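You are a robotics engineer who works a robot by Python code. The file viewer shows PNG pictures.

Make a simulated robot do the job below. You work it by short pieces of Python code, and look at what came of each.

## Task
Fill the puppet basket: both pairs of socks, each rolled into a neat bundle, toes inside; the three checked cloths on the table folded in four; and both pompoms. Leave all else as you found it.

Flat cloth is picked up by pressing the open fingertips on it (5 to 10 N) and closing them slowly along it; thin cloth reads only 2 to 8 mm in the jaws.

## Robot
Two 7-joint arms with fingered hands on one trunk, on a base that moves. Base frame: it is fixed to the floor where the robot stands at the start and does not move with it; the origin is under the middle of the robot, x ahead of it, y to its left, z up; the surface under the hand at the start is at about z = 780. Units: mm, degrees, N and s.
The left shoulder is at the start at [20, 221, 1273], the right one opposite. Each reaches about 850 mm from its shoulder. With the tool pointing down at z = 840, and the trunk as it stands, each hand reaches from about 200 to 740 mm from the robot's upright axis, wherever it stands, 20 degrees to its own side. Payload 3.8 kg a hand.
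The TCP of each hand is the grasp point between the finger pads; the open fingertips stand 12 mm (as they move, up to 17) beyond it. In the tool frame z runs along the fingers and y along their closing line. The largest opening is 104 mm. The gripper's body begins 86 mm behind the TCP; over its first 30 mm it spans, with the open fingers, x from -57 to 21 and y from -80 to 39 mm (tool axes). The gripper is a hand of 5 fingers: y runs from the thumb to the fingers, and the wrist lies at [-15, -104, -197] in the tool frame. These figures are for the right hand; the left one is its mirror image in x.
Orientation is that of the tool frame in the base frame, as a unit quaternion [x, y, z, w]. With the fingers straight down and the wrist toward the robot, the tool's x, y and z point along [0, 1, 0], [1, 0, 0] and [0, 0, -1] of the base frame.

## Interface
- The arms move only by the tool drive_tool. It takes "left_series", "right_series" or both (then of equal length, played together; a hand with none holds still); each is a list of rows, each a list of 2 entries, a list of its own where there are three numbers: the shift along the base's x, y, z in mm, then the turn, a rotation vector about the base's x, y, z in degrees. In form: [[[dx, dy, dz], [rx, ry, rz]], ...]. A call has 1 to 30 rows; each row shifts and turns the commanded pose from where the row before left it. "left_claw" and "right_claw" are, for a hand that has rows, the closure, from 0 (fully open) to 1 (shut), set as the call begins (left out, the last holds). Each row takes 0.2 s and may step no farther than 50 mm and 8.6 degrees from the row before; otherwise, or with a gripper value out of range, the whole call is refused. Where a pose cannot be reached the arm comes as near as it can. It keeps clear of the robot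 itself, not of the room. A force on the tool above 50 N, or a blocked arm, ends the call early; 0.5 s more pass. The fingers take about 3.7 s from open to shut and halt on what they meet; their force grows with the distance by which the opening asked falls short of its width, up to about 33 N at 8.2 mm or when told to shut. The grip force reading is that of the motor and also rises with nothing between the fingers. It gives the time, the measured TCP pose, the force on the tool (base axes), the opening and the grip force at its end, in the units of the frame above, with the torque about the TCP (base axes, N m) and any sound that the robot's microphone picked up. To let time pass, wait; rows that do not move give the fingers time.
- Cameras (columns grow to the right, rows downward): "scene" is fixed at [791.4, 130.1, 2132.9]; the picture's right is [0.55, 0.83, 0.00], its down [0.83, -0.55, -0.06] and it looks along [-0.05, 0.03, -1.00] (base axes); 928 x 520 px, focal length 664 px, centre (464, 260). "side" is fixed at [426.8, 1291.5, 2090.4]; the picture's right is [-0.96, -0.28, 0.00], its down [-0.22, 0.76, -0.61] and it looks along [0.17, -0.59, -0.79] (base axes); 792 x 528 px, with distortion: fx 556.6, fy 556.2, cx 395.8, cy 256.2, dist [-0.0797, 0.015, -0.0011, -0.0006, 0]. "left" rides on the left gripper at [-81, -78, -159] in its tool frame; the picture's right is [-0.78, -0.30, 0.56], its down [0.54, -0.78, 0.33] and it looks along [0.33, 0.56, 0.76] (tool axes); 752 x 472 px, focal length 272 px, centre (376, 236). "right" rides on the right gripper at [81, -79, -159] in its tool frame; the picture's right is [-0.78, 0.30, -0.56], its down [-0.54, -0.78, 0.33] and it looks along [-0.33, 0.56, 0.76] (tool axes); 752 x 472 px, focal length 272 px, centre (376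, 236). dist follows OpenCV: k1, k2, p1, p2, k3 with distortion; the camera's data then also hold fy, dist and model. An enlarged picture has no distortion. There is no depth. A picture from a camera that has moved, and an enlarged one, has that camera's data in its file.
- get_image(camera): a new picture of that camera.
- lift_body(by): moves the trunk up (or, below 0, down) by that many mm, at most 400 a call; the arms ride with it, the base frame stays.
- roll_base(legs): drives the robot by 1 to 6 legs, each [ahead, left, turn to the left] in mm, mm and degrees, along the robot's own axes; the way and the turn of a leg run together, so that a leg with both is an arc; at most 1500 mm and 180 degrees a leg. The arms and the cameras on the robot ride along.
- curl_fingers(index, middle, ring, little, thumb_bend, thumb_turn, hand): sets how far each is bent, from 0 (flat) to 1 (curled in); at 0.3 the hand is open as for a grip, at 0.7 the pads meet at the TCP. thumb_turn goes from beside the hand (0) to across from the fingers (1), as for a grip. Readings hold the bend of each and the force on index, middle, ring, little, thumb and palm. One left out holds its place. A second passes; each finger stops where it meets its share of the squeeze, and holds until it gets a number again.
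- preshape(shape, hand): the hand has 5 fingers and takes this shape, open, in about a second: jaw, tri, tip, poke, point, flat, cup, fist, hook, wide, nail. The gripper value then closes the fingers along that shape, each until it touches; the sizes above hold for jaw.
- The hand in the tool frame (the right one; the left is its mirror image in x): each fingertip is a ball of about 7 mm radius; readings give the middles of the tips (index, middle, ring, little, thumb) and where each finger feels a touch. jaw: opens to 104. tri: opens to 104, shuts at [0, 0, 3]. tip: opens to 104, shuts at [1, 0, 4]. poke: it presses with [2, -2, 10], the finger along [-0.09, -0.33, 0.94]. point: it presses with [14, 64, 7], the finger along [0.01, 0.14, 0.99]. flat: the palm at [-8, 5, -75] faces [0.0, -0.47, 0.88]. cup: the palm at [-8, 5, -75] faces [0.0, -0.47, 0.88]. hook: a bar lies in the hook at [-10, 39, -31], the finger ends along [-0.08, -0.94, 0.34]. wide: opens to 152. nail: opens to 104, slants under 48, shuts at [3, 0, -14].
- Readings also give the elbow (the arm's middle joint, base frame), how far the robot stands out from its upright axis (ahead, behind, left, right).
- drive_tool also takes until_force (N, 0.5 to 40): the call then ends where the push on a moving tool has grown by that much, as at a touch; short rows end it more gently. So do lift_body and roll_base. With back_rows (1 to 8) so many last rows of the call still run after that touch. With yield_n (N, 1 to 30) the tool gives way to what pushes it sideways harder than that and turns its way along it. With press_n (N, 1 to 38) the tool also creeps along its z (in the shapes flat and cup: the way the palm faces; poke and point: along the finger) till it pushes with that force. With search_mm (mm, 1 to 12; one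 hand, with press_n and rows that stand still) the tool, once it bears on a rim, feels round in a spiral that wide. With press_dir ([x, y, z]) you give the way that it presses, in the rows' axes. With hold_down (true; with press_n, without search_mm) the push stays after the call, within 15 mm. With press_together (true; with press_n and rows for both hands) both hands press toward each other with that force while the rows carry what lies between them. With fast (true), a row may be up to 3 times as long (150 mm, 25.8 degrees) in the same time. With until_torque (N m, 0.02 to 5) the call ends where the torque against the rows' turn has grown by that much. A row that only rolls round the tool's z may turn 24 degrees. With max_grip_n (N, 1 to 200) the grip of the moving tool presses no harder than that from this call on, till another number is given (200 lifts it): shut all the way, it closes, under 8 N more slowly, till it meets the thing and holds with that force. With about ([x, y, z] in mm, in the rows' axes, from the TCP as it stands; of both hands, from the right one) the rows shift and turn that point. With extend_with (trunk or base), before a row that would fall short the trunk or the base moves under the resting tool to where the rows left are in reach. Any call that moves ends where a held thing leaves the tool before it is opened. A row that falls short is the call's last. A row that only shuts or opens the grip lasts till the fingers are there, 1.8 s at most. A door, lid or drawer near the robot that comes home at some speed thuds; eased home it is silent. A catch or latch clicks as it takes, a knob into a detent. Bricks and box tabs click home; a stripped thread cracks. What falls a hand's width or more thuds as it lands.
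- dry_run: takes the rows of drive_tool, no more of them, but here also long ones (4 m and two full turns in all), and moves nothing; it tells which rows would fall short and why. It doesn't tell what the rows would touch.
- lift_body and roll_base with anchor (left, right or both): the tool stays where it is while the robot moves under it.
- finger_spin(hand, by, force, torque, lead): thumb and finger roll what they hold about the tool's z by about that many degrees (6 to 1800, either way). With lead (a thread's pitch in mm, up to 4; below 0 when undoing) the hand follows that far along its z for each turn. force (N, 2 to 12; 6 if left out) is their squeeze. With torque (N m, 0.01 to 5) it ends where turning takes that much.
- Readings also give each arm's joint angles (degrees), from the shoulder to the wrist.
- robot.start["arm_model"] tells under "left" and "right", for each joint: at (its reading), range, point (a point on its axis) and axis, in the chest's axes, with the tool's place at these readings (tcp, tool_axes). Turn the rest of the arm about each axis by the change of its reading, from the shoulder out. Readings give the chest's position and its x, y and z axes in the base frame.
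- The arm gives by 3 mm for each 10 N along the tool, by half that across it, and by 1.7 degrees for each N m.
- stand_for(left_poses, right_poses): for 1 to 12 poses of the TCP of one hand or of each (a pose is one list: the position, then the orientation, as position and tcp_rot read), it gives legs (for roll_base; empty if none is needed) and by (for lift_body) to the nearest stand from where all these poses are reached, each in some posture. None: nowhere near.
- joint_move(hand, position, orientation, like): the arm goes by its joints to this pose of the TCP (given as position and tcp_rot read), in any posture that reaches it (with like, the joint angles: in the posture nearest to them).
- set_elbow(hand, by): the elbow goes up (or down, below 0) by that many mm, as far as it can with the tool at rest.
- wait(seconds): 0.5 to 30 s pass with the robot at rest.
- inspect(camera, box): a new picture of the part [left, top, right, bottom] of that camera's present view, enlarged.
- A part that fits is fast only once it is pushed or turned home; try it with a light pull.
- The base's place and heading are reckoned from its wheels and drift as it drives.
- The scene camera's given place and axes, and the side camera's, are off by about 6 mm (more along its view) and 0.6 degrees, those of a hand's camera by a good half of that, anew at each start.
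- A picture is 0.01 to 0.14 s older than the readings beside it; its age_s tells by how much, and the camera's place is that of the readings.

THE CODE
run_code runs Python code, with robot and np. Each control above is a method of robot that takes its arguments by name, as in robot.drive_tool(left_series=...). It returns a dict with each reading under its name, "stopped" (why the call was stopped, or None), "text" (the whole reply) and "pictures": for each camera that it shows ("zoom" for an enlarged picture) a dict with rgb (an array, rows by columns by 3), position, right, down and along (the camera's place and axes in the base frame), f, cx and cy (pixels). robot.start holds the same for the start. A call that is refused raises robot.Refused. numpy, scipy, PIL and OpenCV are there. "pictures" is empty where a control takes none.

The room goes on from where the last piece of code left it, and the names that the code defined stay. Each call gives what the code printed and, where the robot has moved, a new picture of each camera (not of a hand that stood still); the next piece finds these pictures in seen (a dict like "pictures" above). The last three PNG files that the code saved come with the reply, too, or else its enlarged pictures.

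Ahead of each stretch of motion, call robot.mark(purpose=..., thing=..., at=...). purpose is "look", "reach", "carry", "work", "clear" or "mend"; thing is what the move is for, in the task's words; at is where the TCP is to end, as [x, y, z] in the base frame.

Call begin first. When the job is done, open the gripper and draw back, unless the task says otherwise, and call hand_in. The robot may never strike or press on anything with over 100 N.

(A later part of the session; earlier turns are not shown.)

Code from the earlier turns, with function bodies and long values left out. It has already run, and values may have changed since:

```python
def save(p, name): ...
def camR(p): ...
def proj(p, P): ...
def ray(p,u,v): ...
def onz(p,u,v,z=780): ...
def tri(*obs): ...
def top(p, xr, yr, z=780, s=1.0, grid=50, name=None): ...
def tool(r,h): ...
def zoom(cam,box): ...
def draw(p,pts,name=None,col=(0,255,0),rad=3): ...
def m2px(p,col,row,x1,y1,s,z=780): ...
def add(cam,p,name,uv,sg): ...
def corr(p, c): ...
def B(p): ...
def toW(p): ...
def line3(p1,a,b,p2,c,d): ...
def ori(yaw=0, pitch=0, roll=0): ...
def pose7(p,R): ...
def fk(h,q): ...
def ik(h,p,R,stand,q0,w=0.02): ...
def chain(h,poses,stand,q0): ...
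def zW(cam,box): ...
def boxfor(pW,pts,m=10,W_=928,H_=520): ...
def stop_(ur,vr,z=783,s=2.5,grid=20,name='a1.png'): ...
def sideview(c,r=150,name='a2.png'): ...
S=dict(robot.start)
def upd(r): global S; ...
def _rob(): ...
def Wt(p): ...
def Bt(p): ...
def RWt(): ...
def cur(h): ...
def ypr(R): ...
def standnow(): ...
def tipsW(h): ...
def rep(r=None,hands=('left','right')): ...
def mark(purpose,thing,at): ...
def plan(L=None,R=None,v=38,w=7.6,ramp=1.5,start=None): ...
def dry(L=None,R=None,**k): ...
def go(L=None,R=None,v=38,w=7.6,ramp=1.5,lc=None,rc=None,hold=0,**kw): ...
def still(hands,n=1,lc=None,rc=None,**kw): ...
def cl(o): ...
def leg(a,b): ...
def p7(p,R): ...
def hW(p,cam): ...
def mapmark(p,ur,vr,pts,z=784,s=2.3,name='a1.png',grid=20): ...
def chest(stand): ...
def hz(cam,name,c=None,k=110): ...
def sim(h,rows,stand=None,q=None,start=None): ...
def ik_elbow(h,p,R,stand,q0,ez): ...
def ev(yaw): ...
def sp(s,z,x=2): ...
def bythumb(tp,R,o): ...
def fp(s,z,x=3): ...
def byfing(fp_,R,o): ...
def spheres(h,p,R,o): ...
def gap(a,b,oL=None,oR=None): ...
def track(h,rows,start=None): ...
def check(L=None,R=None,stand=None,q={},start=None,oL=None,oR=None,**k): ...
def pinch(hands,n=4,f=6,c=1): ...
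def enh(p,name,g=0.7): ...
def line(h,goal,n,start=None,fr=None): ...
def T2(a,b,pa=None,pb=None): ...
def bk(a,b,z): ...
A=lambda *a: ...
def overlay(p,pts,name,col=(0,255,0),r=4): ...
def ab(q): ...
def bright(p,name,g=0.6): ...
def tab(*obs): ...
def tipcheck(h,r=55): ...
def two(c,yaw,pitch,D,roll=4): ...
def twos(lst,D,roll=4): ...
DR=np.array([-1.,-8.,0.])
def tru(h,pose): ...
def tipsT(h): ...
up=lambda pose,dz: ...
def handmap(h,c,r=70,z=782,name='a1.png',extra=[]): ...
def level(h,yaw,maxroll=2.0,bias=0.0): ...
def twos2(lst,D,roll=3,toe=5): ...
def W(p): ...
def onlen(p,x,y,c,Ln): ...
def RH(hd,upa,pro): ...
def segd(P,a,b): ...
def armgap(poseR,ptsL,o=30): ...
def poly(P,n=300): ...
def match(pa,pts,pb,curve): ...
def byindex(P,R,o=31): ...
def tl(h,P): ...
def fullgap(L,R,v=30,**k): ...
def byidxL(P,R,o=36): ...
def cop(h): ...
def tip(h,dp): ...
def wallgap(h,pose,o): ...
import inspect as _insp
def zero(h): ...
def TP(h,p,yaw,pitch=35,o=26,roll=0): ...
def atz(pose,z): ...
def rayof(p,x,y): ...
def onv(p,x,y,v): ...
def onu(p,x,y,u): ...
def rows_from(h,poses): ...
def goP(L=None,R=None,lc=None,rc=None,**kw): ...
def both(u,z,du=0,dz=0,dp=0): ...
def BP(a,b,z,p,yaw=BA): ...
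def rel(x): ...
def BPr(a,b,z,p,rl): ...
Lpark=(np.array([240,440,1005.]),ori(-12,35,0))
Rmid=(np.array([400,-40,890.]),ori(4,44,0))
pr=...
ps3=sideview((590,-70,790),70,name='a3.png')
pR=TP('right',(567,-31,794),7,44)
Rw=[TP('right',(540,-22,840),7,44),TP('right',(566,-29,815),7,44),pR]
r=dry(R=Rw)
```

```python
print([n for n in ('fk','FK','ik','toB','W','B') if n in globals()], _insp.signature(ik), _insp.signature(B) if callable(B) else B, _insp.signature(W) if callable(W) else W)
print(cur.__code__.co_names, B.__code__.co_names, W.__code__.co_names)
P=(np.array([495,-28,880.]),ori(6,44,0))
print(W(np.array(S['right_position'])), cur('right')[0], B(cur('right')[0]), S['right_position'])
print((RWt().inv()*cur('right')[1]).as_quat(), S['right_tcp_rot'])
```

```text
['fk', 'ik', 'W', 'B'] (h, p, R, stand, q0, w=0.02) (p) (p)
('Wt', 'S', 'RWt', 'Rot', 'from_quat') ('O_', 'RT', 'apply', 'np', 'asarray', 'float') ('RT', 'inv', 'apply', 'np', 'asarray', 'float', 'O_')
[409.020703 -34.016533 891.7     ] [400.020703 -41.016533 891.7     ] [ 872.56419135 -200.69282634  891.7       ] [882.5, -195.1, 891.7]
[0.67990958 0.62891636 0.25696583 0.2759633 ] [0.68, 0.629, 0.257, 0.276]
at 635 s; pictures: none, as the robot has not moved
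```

```python
def toB(pose): return B(pose[0]-np.array([DR[0],DR[1],0.])).round(1).tolist(), (RWt().inv()*pose[1]).as_quat().round(4).tolist()
print(toB(cur('right')),S['right_position'])
pos,qu=toB(P)
r=robot.joint_move(hand='right',position=pos,orientation=qu,like=[58,25,-45,58,-15,-20,62]); upd(r); rep(r,['right'])
r=robot.lift_body(by=-88,anchor='right'); upd(r); rep(r)
Rw=[TP('right',(548,-24,832),7,44),TP('right',(566,-29,812),7,44),pR]
r=dry(R=Rw)
pr=hz('right','a1.png',c=(345,285),k=90)
```

```text
([882.5, -195.1, 891.7], [0.6799, 0.6289, 0.257, 0.276]) [882.5, -195.1, 891.7]
  > stops so far: 1
right [495.5 -28.3 879.2] ypr [ 6.1 43.8 -0.1] open 26.2 grip 0.0 F [-0.3  0.4 -0.5] ff [0.1, 0.0, 0.0, 0.0, 0.0, 0.0] elbow [ -26. -168.  973.] q [ 59.  22. -47.  59. -14. -18.  62.]
t 639.2 stand [-3.0750e+02  1.4310e+02 -1.0000e-01  1.1404e+03]
  > stops so far: 1
left [240.5 438.7 845.6] ypr [-11.8  35.   -0.1] open 22.0 grip 0.0 F [-1.1 -0.8 -1.4] ff [0.0, 0.0, 0.0, 0.1, 0.0, 0.1] elbow [-215.  659. 1055.] q [ 57.  98. -60. 132.  -5. -24.  94.]
right [495.4 -28.7 880.7] ypr [ 6.1 44.1 -0.1] open 26.2 grip 0.1 F [-0.4  0.5 -0.3] ff [0.0, 0.0, 0.0, 0.1, 0.0, 0.0] elbow [   0. -223.  904.] q [ 72.  35. -51.  81.   4. -34.  54.]
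t 641.3 stand [-3.0750e+02  1.4310e+02 -1.0000e-01  1.0445e+03]
dry 5 rows: every row is in reach
right fingertips at the last pose, as now bent (base frame): [[1083.0, -202.0, 824.0], [1082.0, -219.0, 824.0], [1079.0, -236.0, 827.0], [1072.0, -251.0, 837.0], [1052.0, -207.0, 796.0]]
at 641 s; pictures: scene, right, left, side, a1.png
```

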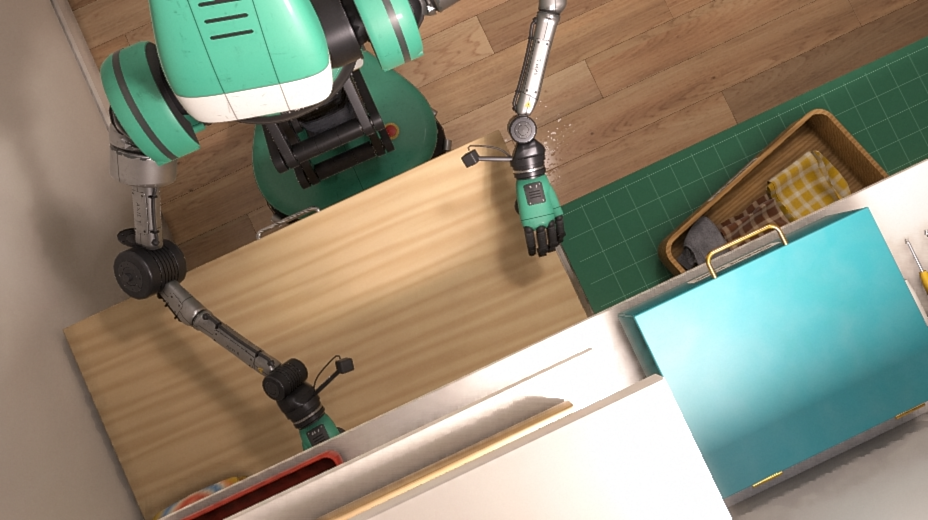

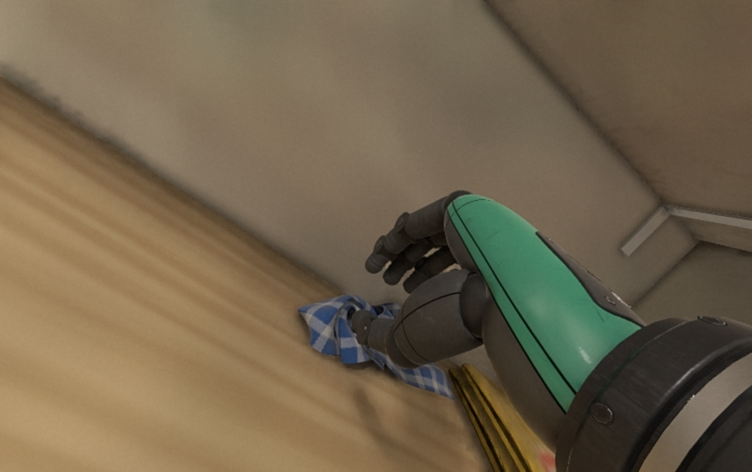

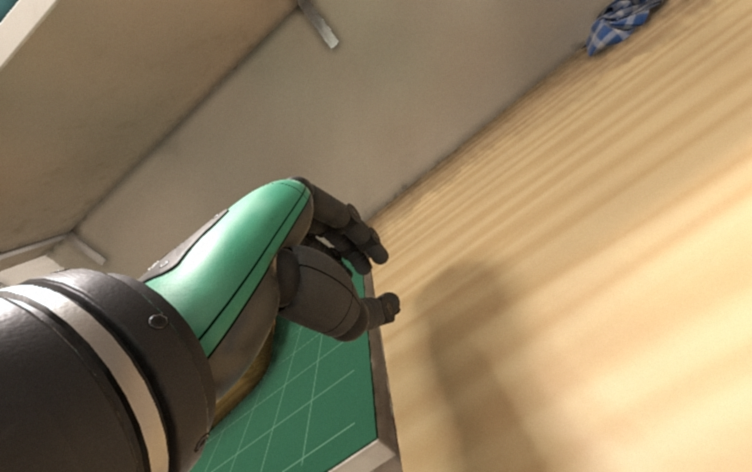

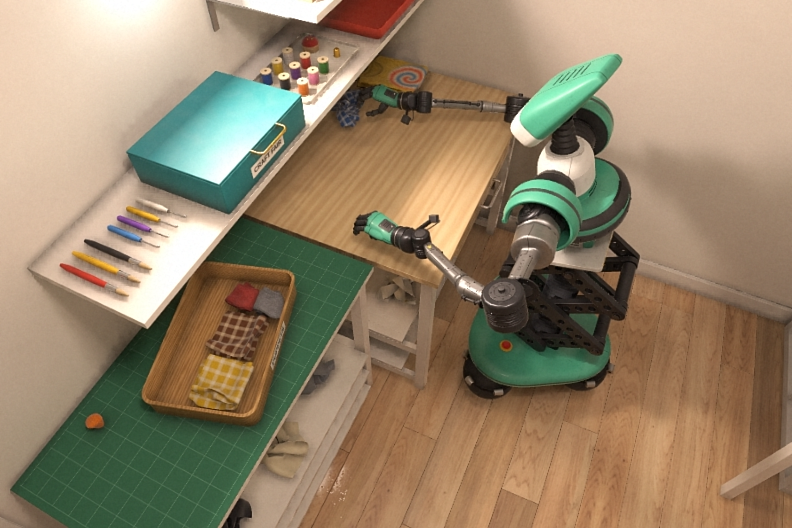

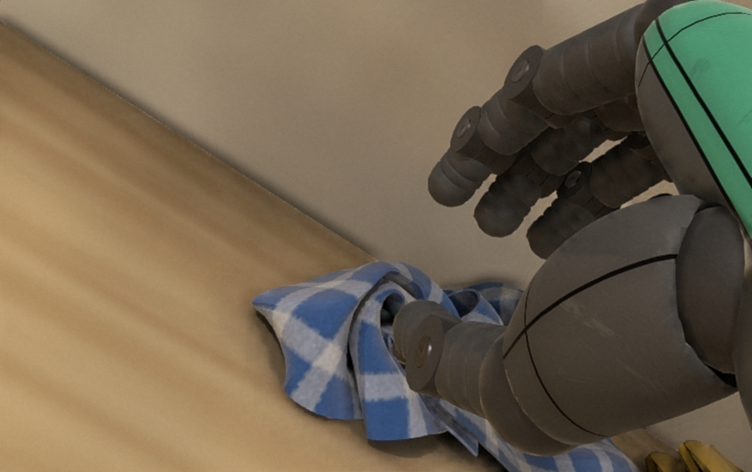

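```python
print('C2',tri((pr,251,302),(ps3,377,430)),onz(pr,251,302,788),'edge',onz(pr,285,392,782),'side',tri((pr,330,274),(ps3,330,330)))
tgt=onz(pr,251,302,788)+[-1,-19,0]; print(tgt)
Rw=[TP('right',(548,tgt[1]+6,832),7,44),TP('right',(tgt[0]-1,tgt[1]+2,812),7,44),TP('right',(tgt[0],tgt[1],796),7,44)]
mark('reach','blue checked cloth',Rw[-1][0])
r=go(R=Rw,v=26); rep(r,['right']); print(tipsT('right').round())
pr=hz('right','a1.png',c=(355,305),k=70)
ps3=sideview((570,-40,790),70,name='a3.png')
```

```text
C2 (array([568.2, -10.6, 790. ]), [0.0, 0.0]) [571.41267957 -11.17562669 788.        ] edge [543.28167495 -35.69993165 782.        ] side (array([592.6, -32.6, 801.8]), [2.8, 2.8])
[570.41267957 -30.17562669 788.        ]
  > right joints allow a turn about the tool's z of: [40.0, 0.0]
  > stops so far: 1
right [586.2 -26.1 814.8] ypr [ 7.  43.8 -0.1] open 26.2 grip 0.1 F [-0.5  0.7 -0.3] ff [0.0, 0.0, 0.0, 0.1, 0.0, 0.1] elbow [  54. -114.  931.] q [ 82.  12. -51.  31.  -0.  -7.  50.]
t 643.2 stand [-3.0750e+02  1.4310e+02 -1.0000e-01  1.0445e+03]
[[599. -20. 822.]
 [601. -37. 823.]
 [600. -54. 826.]
 [596. -70. 835.]
 [570. -30. 795.]]
at 643 s; pictures: scene, right, side, a1.png, a3.png
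```

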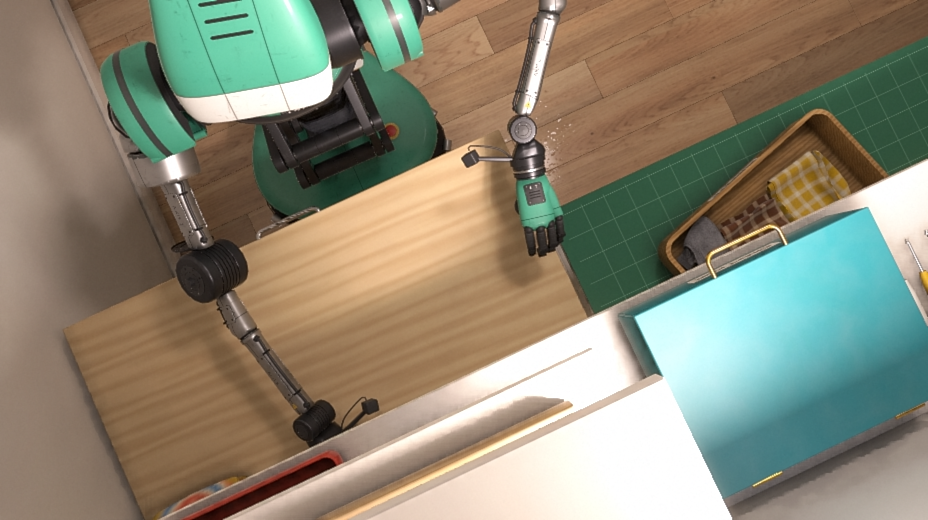

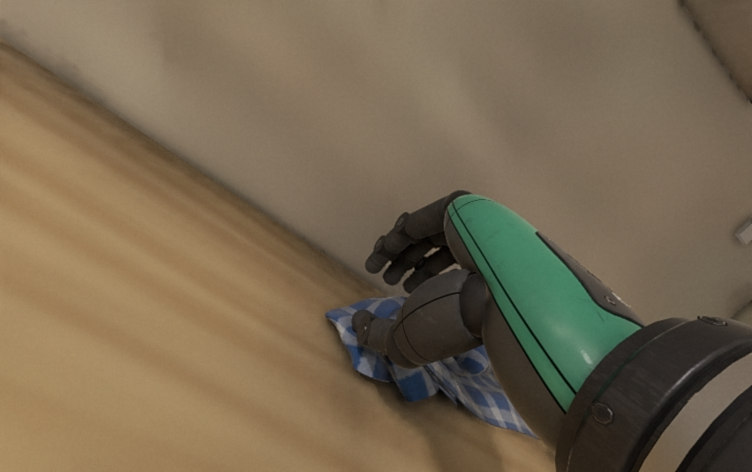

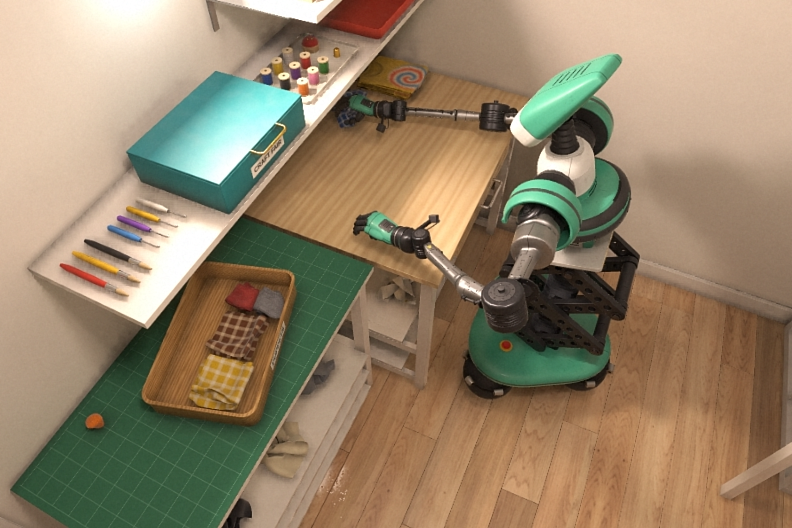

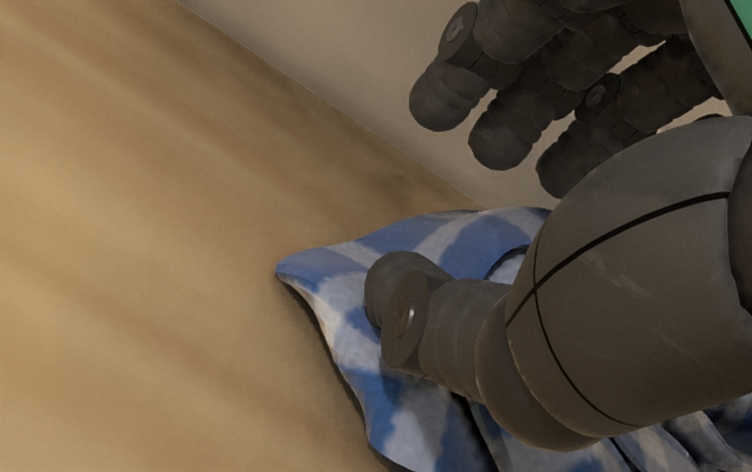

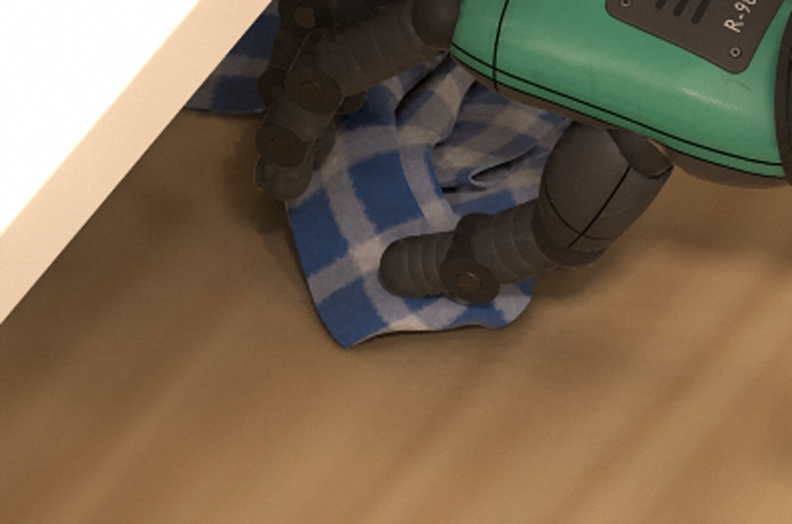

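```python
c=cur('right'); zero('right')
r=go(R=[(c[0]+[1,2,-3],c[1])],v=6)
r=still(['right'],5,press_n=4,press_dir=[0,0,-1]); rep(r,['right']); print(tipsT('right')[4])
c=cur('right'); z=c[0][2]
way=[atz(TP('right',p,y,pt),z+dz) for p,y,pt,dz in [((560,12,788),10,44,0),((538,66,788),14,43,-.3),((490,130,788),19,41,-.9),((420,182,788),23,39,-1.6)]]
print(check(R=way,oR=26)); r=dry(R=way)
```

```text
> right joints allow a turn about the tool's z of: [0.0, 0.0]
  > stops so far: 1
right [586.4 -23.  806.6] ypr [ 7.  43.8 -0.1] open 25.1 grip 0.0 F [-1.1  0.2  3. ] ff [0.1, 0.0, 0.1, 0.0, 0.1, 0.1] elbow [  56. -102.  931.] q [ 82.   9. -48.  27.  -3.  -5.  50.]
t 646.2 stand [-3.0750e+02  1.4310e+02 -1.0000e-01  1.0445e+03]
[572.55729402 -26.37636995 788.7108428 ]
right 9 rows err 2.6 0.2 elbow v min -121.0 z min 866.0 wrist v min -55.0 z min 876.0 cam z min 866.0   
   q min [ 63.   2. -55.  11.  -5. -31.  45.] max [ 83.  13. -42.  74.   3.   3.  46.] end [ 63.  13. -55.  74.   1. -31.  46.]
hand gap 193
True
dry 9 rows: every row is in reach
right fingertips at the last pose, as now bent (base frame): [[969.0, 39.0, 813.0], [973.0, 22.0, 813.0], [975.0, 5.0, 816.0], [973.0, -11.0, 826.0], [941.0, 25.0, 789.0]]
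at 646 s; pictures: scene, right, side
```

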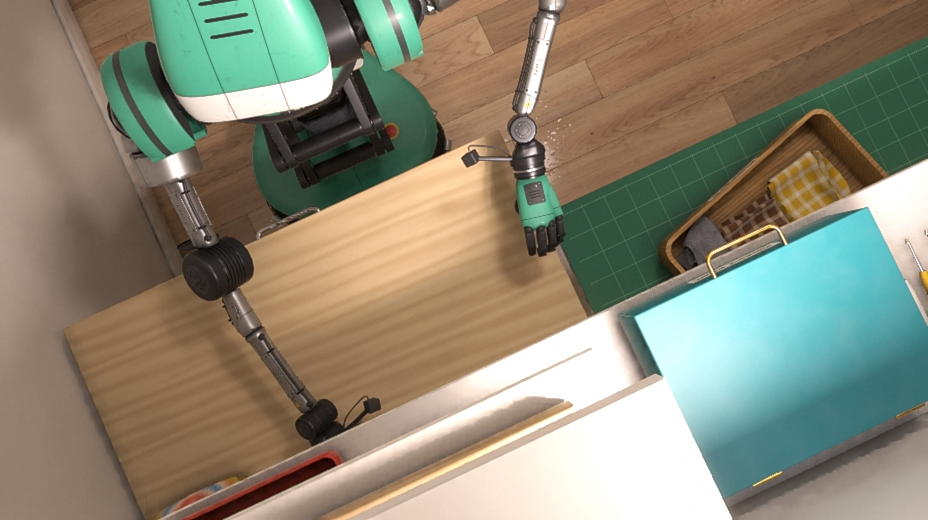

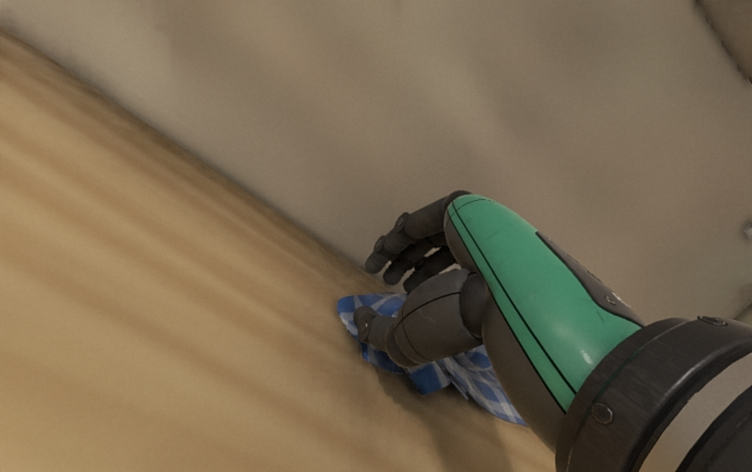

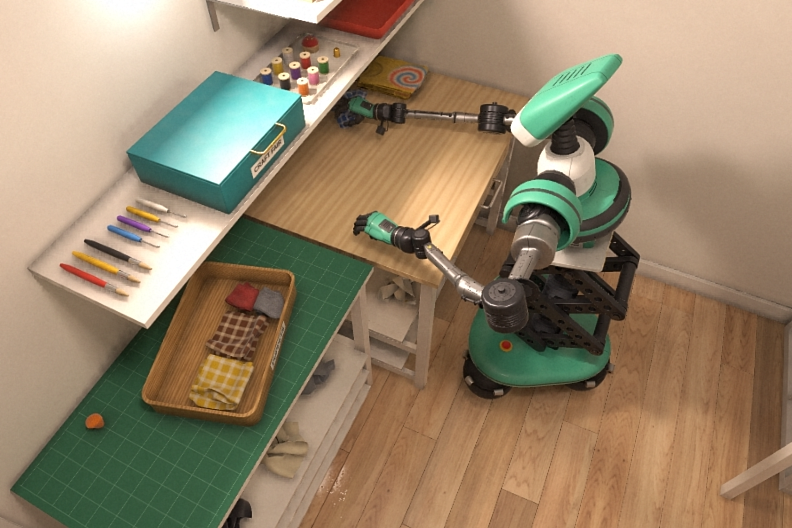

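```python
way=[atz(TP('right',p,y,pt),z+dz) for p,y,pt,dz in [((556,12,788),10,44,0),((530,66,788),14,43,-.3),((485,130,788),19,41,-.9),((420,182,788),23,39,-1.6)]]
mark('work','blue checked cloth',way[-1][0])
r=go(R=way,v=18,press_n=4.5,press_dir=[0,0,-1]); rep(r,['right']); print(tipsT('right')[4])
ps=sideview((500,50,790),200,name='a1.png')
pl=hz('left','a2.png',c=(600,130),k=90)
```

```text
> right joints allow a turn about the tool's z of: [120.0, -30.0]
  > stops so far: 1
right [436.7 189.9 808.8] ypr [23.2 39.5 -0.1] open 23.9 grip 0.1 F [ 0.6 -0.4  5.1] ff [0.1, 0.0, 0.0, 0.1, 0.0, 0.0] elbow [  11. -125.  857.] q [ 65.  14. -54.  78.   1. -33.  45.]
t 650.1 stand [-3.0750e+02  1.4310e+02 -1.0000e-01  1.0445e+03]
[420.69501698 180.78964632 789.18403942]
at 650 s; pictures: scene, right, side, a1.png, a2.png
```

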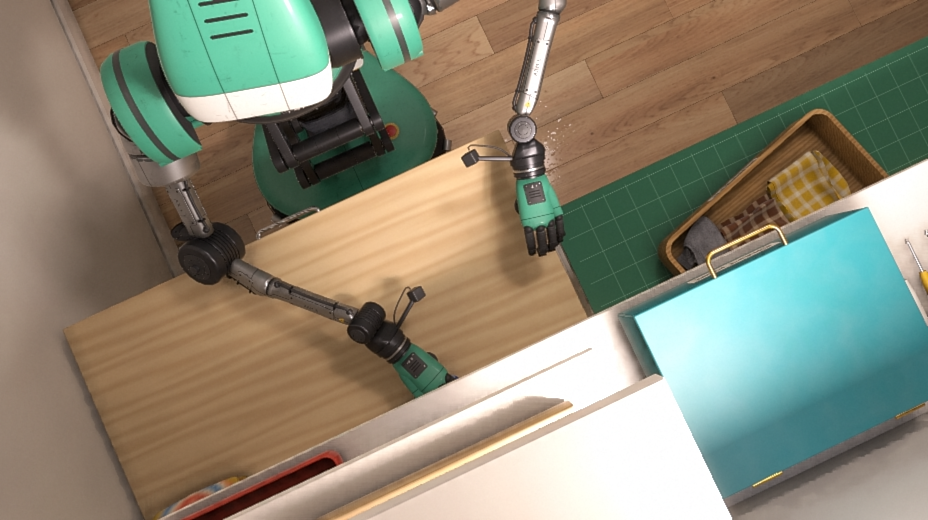

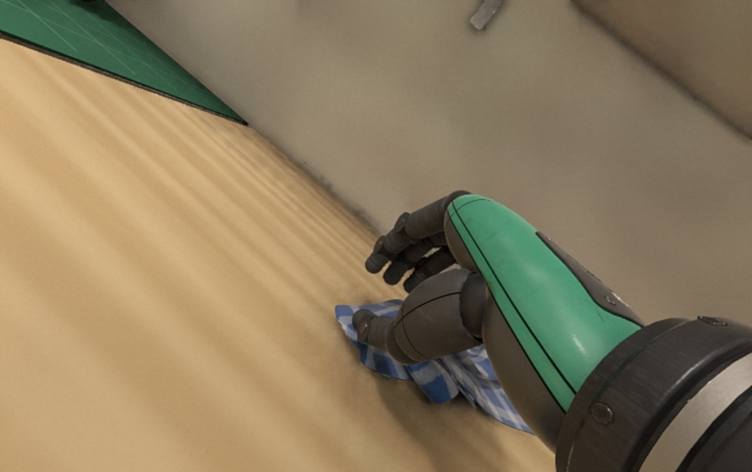

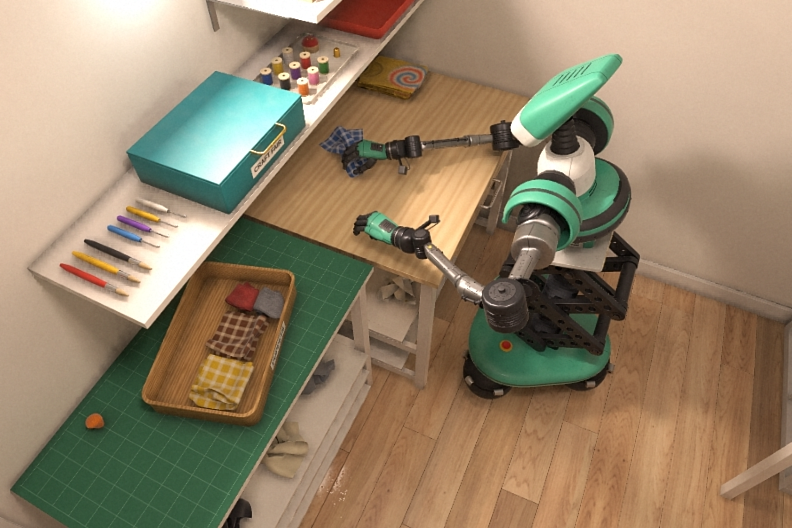

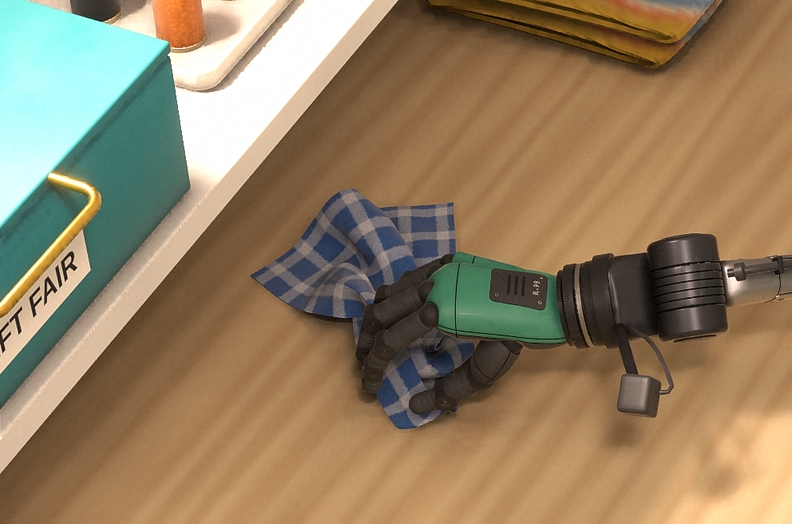

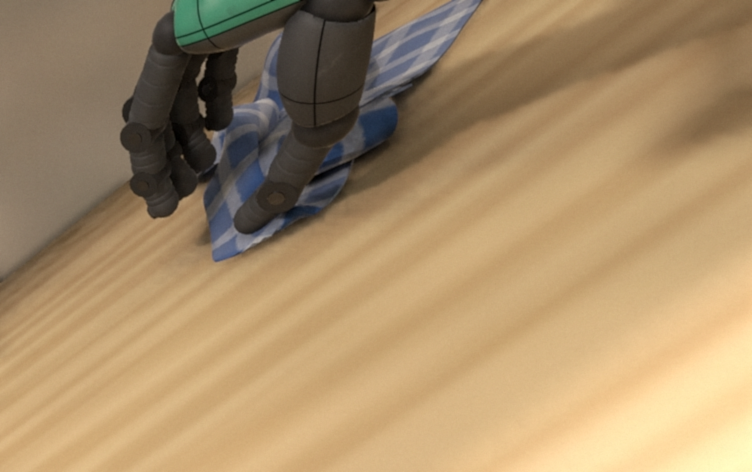

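```python
r=robot.lift_body(by=150,anchor='right'); upd(r); rep(r)
c=cur('right'); z=c[0][2]
way=[atz(TP('right',p,y,pt),z+dz) for p,y,pt,dz in [((330,228,788),24,37,-.6),((215,268,788),22,35,-1.4)]]
print(check(R=way,oR=26)); r=dry(R=way); print(tipsT('right')[4])
```

```text
> right hand out of reach, approached as far as the arm can: row 1
  > stops so far: 1
left [239.4 438.5 961.9] ypr [-11.8  34.8  -0.1] open 22.0 grip 0.0 F [-0.9 -1.  -1.4] ff [0.0, 0.0, 0.0, 0.1, 0.0, 0.0] elbow [-225.  657. 1148.] q [ 48.  88. -59. 123.   3. -24.  83.]
right [436.1 191.2 807.5] ypr [23.2 39.2  0.1] open 25.5 grip 0.2 F [-1.4 -0.8  5.4] ff [0.0, 0.0, 0.1, 0.1, 0.0, 0.1] elbow [-35. -32. 986.] q [ 54.  -5. -39.  36. -25.  -4.  51.]
t 652.5 stand [-3.0750e+02  1.4310e+02 -1.0000e-01  1.1709e+03]
right 8 rows err 0.0 0.0 elbow v min -65.0 z min 891.0 wrist v min 102.0 z min 895.0 cam z min 882.0   
   q min [ 23.  -3. -50.  41. -34. -38.  49.] max [ 51.   2. -41.  88. -22.  -7.  51.] end [ 23.   1. -50.  88. -34. -38.  50.]
hand gap 137
True
dry 8 rows: every row is in reach
right fingertips at the last pose, as now bent (base frame): [[780.0, 154.0, 812.0], [784.0, 137.0, 812.0], [786.0, 120.0, 815.0], [784.0, 104.0, 826.0], [748.0, 140.0, 789.0]]
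[420.12135486 181.71010033 788.61825439]
at 653 s; pictures: scene, left, side
```

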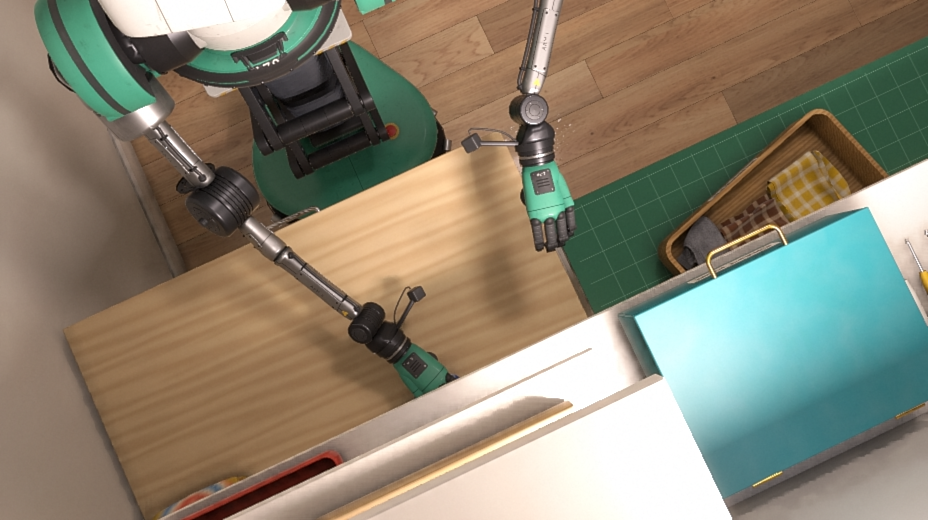

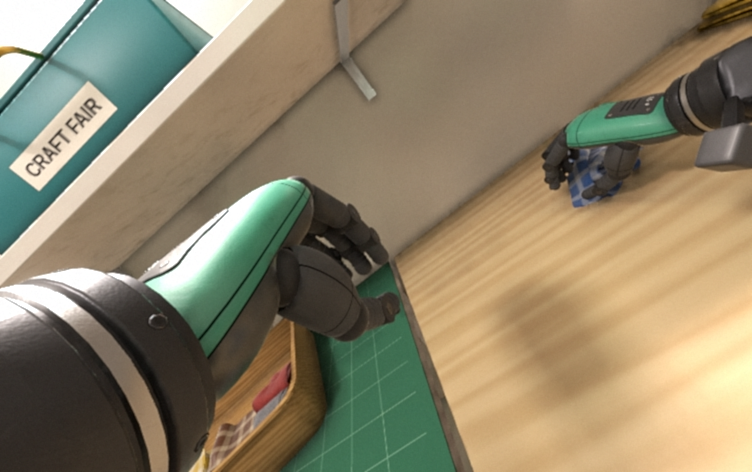

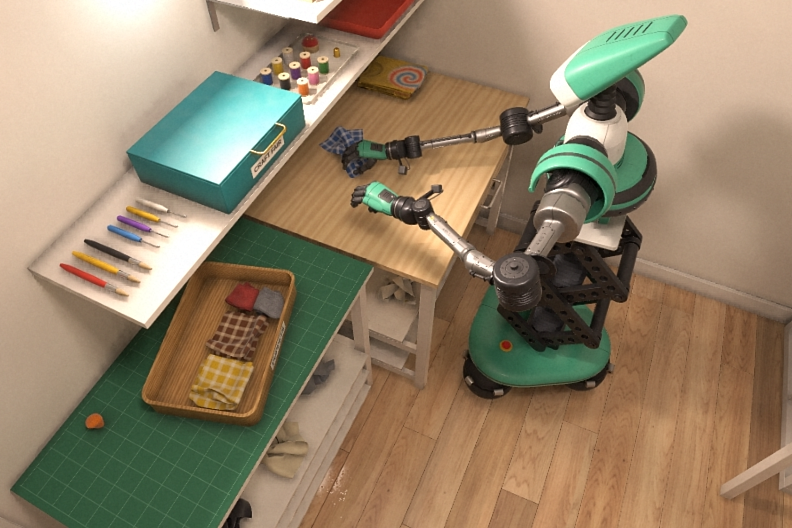

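```python
way=[atz(TP('right',p,y,pt),z+dz) for p,y,pt,dz in [((325,226,788),24,37,-.6),((205,272,788),22,35,-1.4)]]
mark('work','blue checked cloth',way[-1][0])
r=go(R=way,v=22,press_n=4.5,press_dir=[0,0,-1]); rep(r,['right']); print(tipsT('right')[4])
stop_((100,430),(-20,380),z=783,s=2.4,grid=20,name='a1.png')
ps=sideview((280,180,790),180,name='a2.png')
```

```text
> right joints allow a turn about the tool's z of: [20.0, -90.0]
  > stops so far: 1
right [222.5 280.3 806.5] ypr [21.9 35.3 -0.2] open 27.0 grip 0.0 F [ 0.8 -0.9  5.5] ff [0.1, 0.1, 0.0, 0.0, 0.1, 0.1] elbow [-175.  -53.  887.] q [ 20.  -0. -49.  90. -36. -38.  48.]
t 655.7 stand [-3.0750e+02  1.4310e+02 -1.0000e-01  1.1708e+03]
[205.14428753 270.69183516 788.92515202]
at 656 s; pictures: scene, right, side, a1.png, a2.png
```

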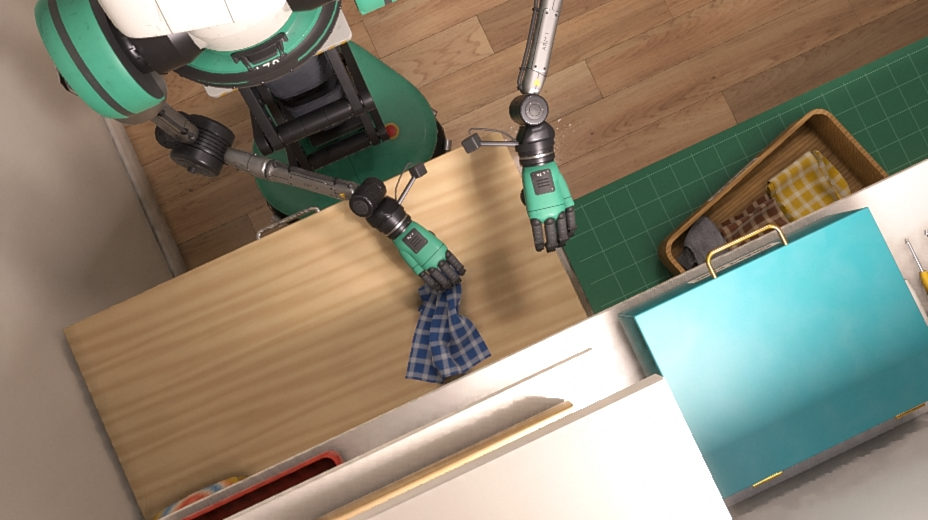

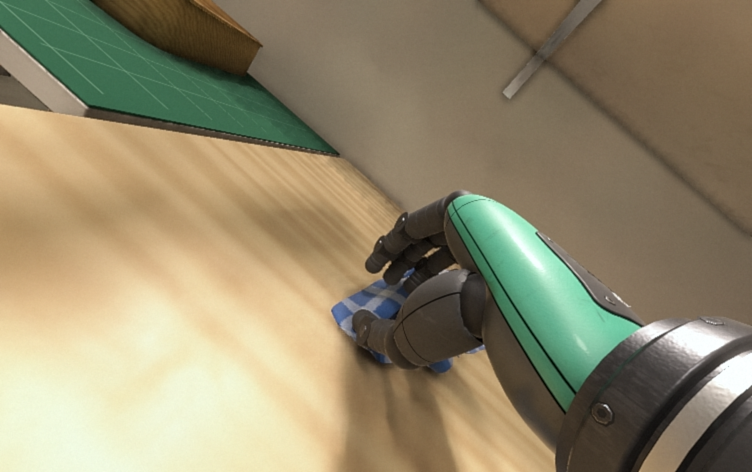

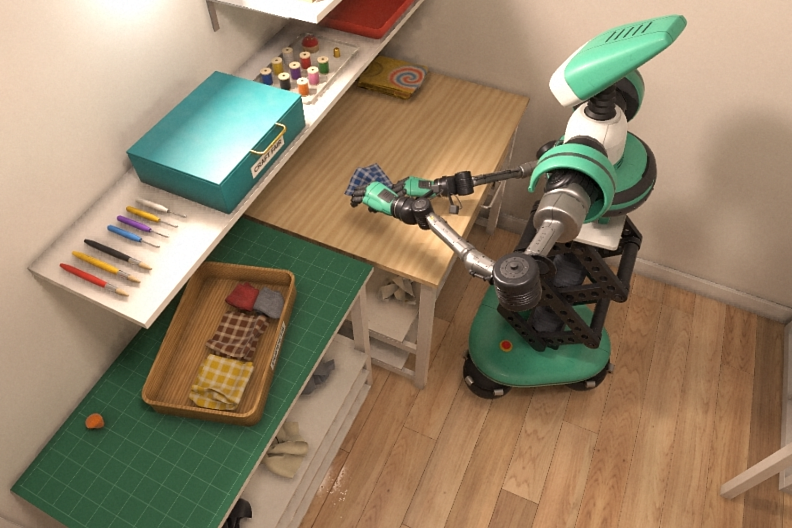

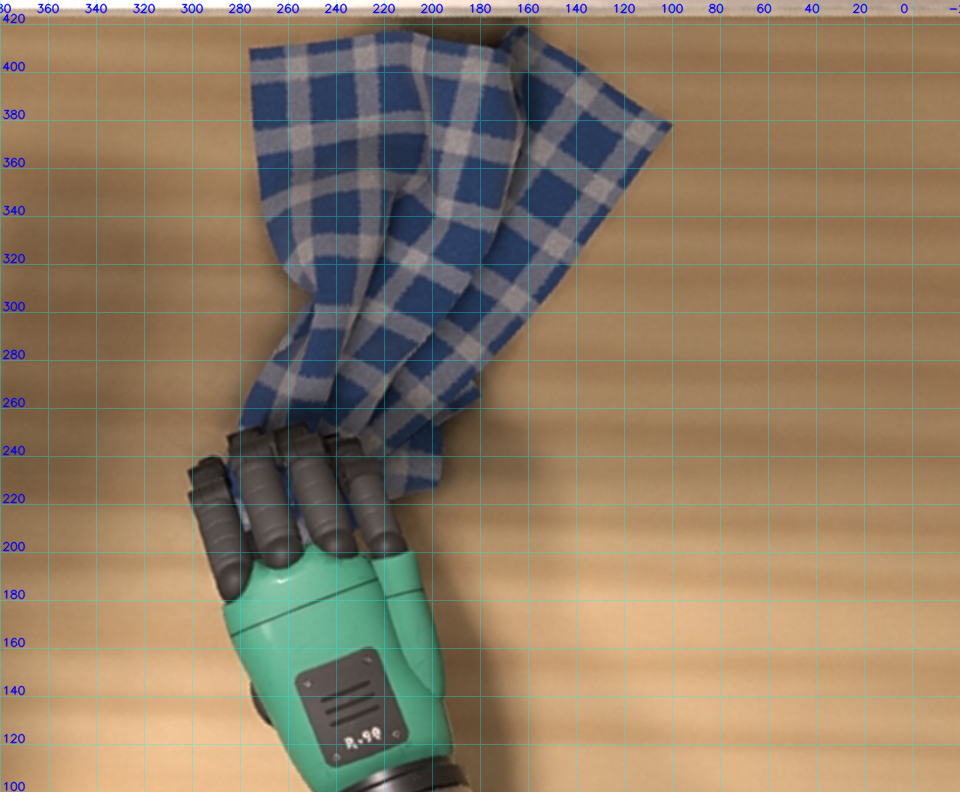

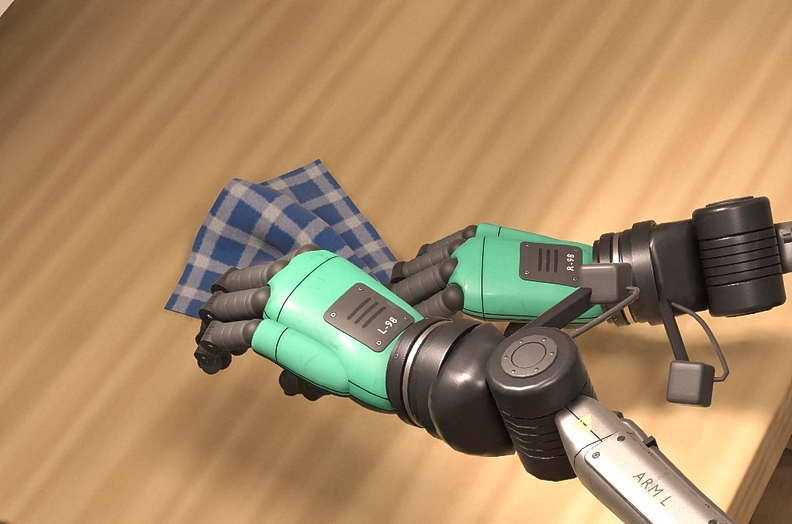

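```python
c=cur('right')
mark('clear','blue checked cloth',[190,110,880])
r=go(R=[(c[0]+[-2,-2,28],c[1]),(np.array([200,215,865.]),ori(18,35,0)),(np.array([185,105,872.]),ori(14,35,0))],v=30); rep(r,['right'])
stop_((150,430),(60,340),z=785,s=3.3,grid=20,name='a1.png')
pr=hz('right','a2.png',c=(250,230),k=130)
pl=hz('left','a3.png',c=(560,290),k=110)
```

```text
> right joints allow a turn about the tool's z of: [60.0, -300.0]
  > stops so far: 1
right [185.1 104.6 868.6] ypr [14.1 34.7  0.4] open 26.2 grip 0.0 F [-0.5  0.4 -0.4] ff [0.0, 0.1, 0.0, 0.0, 0.1, 0.0] elbow [-217. -202.  905.] q [ 12.  29. -41. 124. -21. -50.  49.]
t 658.4 stand [-3.0750e+02  1.4310e+02 -1.0000e-01  1.1706e+03]
at 658 s; pictures: scene, right, side, a1.png, a2.png, a3.png
```

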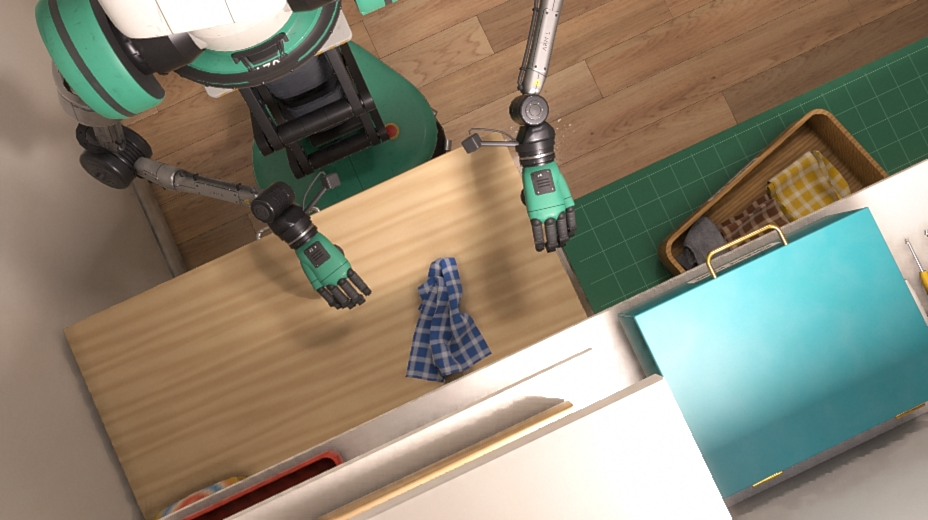

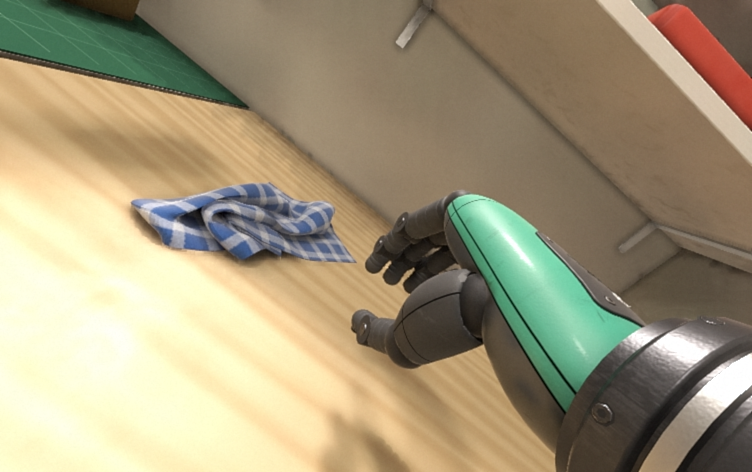

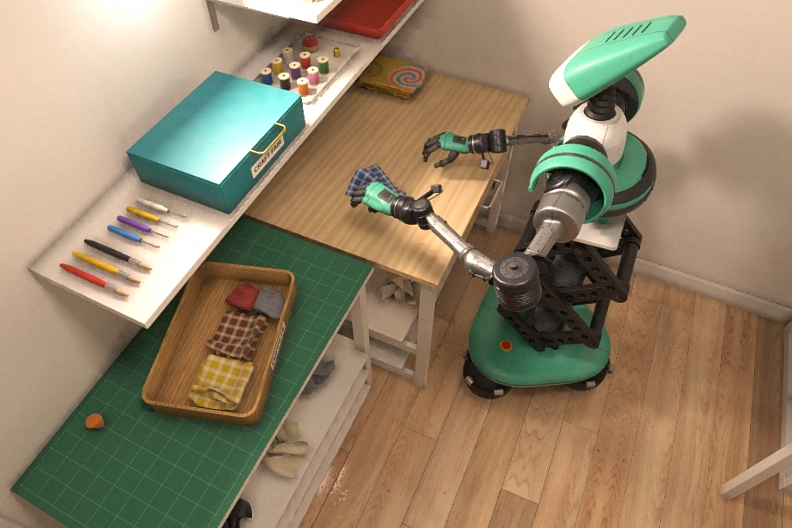

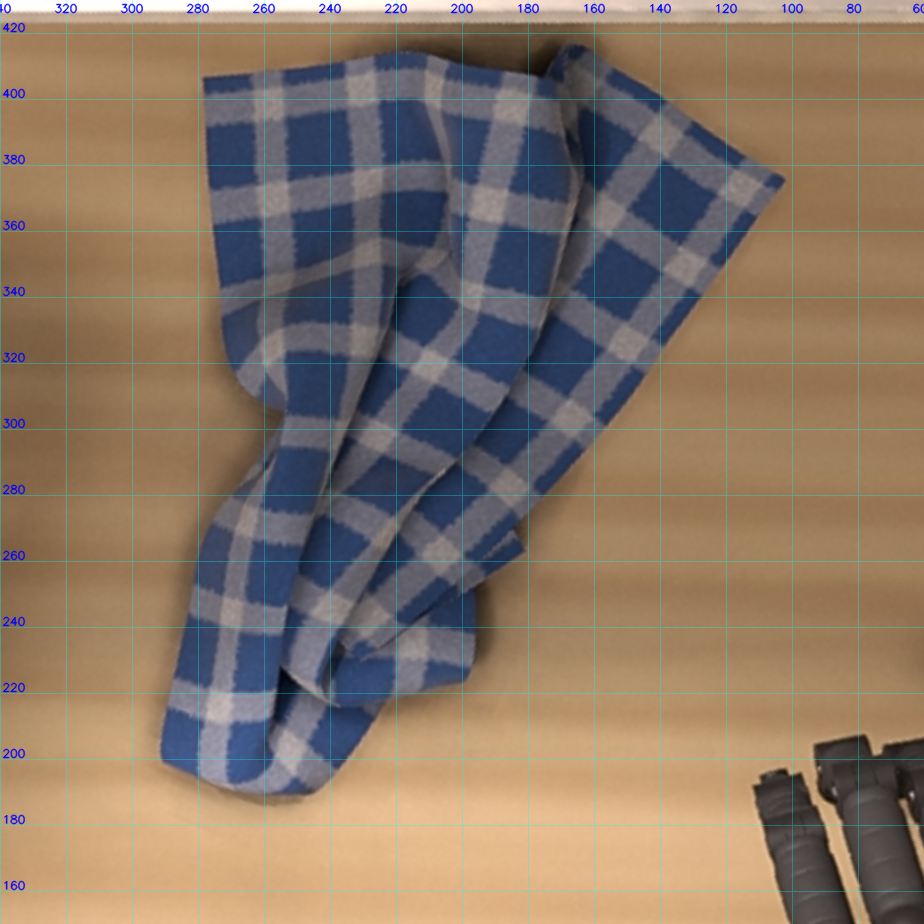

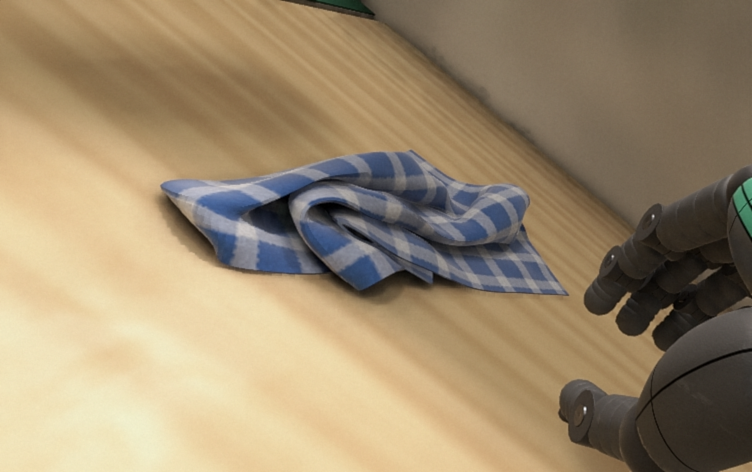

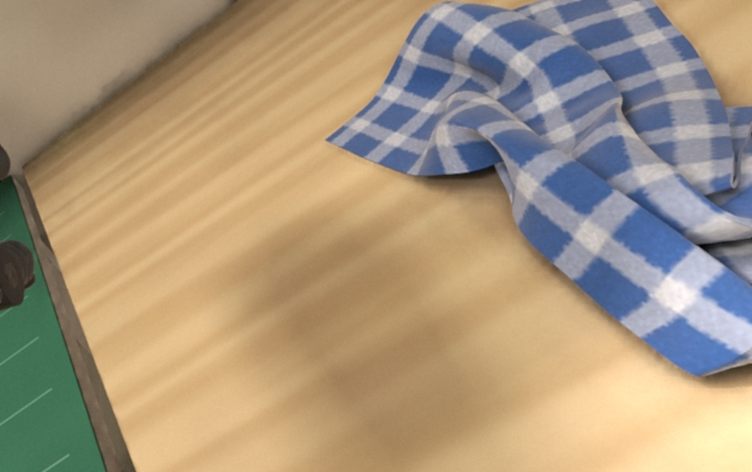

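```python
for yl0,yr0 in ((-55,10),(-62,10),(-55,25),(-48,25)):
    print('----',yl0,yr0)
    Lw=[TP('left',(330,370,880),-35),TP('left',(388,266,818),yl0),TP('left',(389,260,794),yl0)]
    Rw=[TP('right',(195,190,850),14),TP('right',(210,270,818),yr0),TP('right',(211,277,794),yr0)]
    check(L=Lw,R=Rw,oL=26,oR=26)
```

```text
---- -55 10
left 10 rows err 0.0 0.0 elbow v min 438.0 z min 1058.0 wrist v min 419.0 z min 910.0 cam z min 893.0   
   q min [  49.   20. -105.   29.    4.  -21.   61.] max [ 83.  86. -60. 120.  19.  43.  80.] end [  76.   20. -105.   29.   12.   43.   68.]
right 10 rows err 0.0 0.0 elbow v min -195.0 z min 888.0 wrist v min 48.0 z min 913.0 cam z min 896.0   
   q min [ 13.  -4. -54.  84. -48. -54.  48.] max [ 24.  27. -42. 123. -22. -51.  63.] end [ 24.  -4. -54.  84. -48. -51.  63.]
hand gap 10
---- -62 10
left 10 rows err 4.8 1.9 elbow v min 393.0 z min 1047.0 wrist v min 425.0 z min 913.0 cam z min 893.0   
   q min [  49.   11. -106.   11.    5.  -21.   61.] max [ 84.  86. -60. 120.  19.  58.  80.] end [  74.   11. -104.   11.    8.   56.   70.]
right 10 rows err 0.0 0.0 elbow v min -195.0 z min 888.0 wrist v min 48.0 z min 913.0 cam z min 896.0   
   q min [ 13.  -4. -54.  84. -48. -54.  48.] max [ 24.  27. -42. 123. -22. -51.  63.] end [ 24.  -4. -54.  84. -48. -51.  63.]
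hand gap 26
---- -55 25
left 10 rows err 0.0 0.0 elbow v min 438.0 z min 1058.0 wrist v min 419.0 z min 910.0 cam z min 893.0   
   q min [  49.   20. -105.   29.    4.  -21.   61.] max [ 83.  86. -60. 120.  19.  43.  80.] end [  76.   20. -105.   29.   12.   43.   68.]
right 10 rows err 0.0 0.0 elbow v min -195.0 z min 889.0 wrist v min 48.0 z min 913.0 cam z min 896.0   
   q min [ 13.   3. -53.  89. -30. -53.  47.] max [ 27.  27. -42. 123. -22. -38.  50.] end [ 26.   3. -53.  89. -30. -38.  50.]
hand gap 4
---- -48 25
left 10 rows err 0.0 0.0 elbow v min 471.0 z min 1062.0 wrist v min 407.0 z min 910.0 cam z min 893.0   
   q min [  49.   27. -102.   44.    4.  -21.   61.] max [ 82.  86. -60. 120.  19.  29.  80.] end [  76.   27. -101.   44.   15.   29.   65.]
right 10 rows err 0.0 0.0 elbow v min -195.0 z min 889.0 wrist v min 48.0 z min 913.0 cam z min 896.0   
   q min [ 13.   3. -53.  89. -30. -53.  47.] max [ 27.  27. -42. 123. -22. -38.  50.] end [ 26.   3. -53.  89. -30. -38.  50.]
hand gap -9
at 658 s; pictures: none, as the robot has not moved
```

```python
Lw=[TP('left',(340,350,880),-32),TP('left',(388,266,818),-42),TP('left',(389,260,794),-42)]
print(check(L=Lw,oL=26,oR=26))
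mark('reach','blue checked cloth',Lw[-1][0])
r=go(L=Lw,lc=cl(26)); rep(r,['left']); print(tipsW('left')[4])
handmap('left',(389,255),70,name='a1.png')
```

```text
left 10 rows err 0.0 0.0 elbow v min 486.0 z min 1060.0 wrist v min 394.0 z min 910.0 cam z min 893.0   
   q min [ 49.  30. -99.  52.   5. -22.  57.] max [ 79.  86. -59. 120.  22.  19.  80.] end [ 74.  30. -98.  52.  20.  19.  58.]
hand gap 148
True
  > left joints allow a turn about the tool's z of: [30.0, -150.0]
  > stops so far: 1
left [400.8 249.6 808. ] ypr [-42.   35.4   0. ] open 25.1 grip 0.0 F [-0.6 -0.7 -1.1] ff [0.1, 0.0, 0.0, 0.1, 0.0, 0.0] elbow [ -11.  485. 1069.] q [  77.   30. -105.   52.   33.   20.   51.]
t 660.8 stand [-3.0750e+02  1.4310e+02 -1.0000e-01  1.1706e+03]
[389.57309762 260.62545953 793.163608  ]
at 661 s; pictures: scene, left, side, a1.png
```

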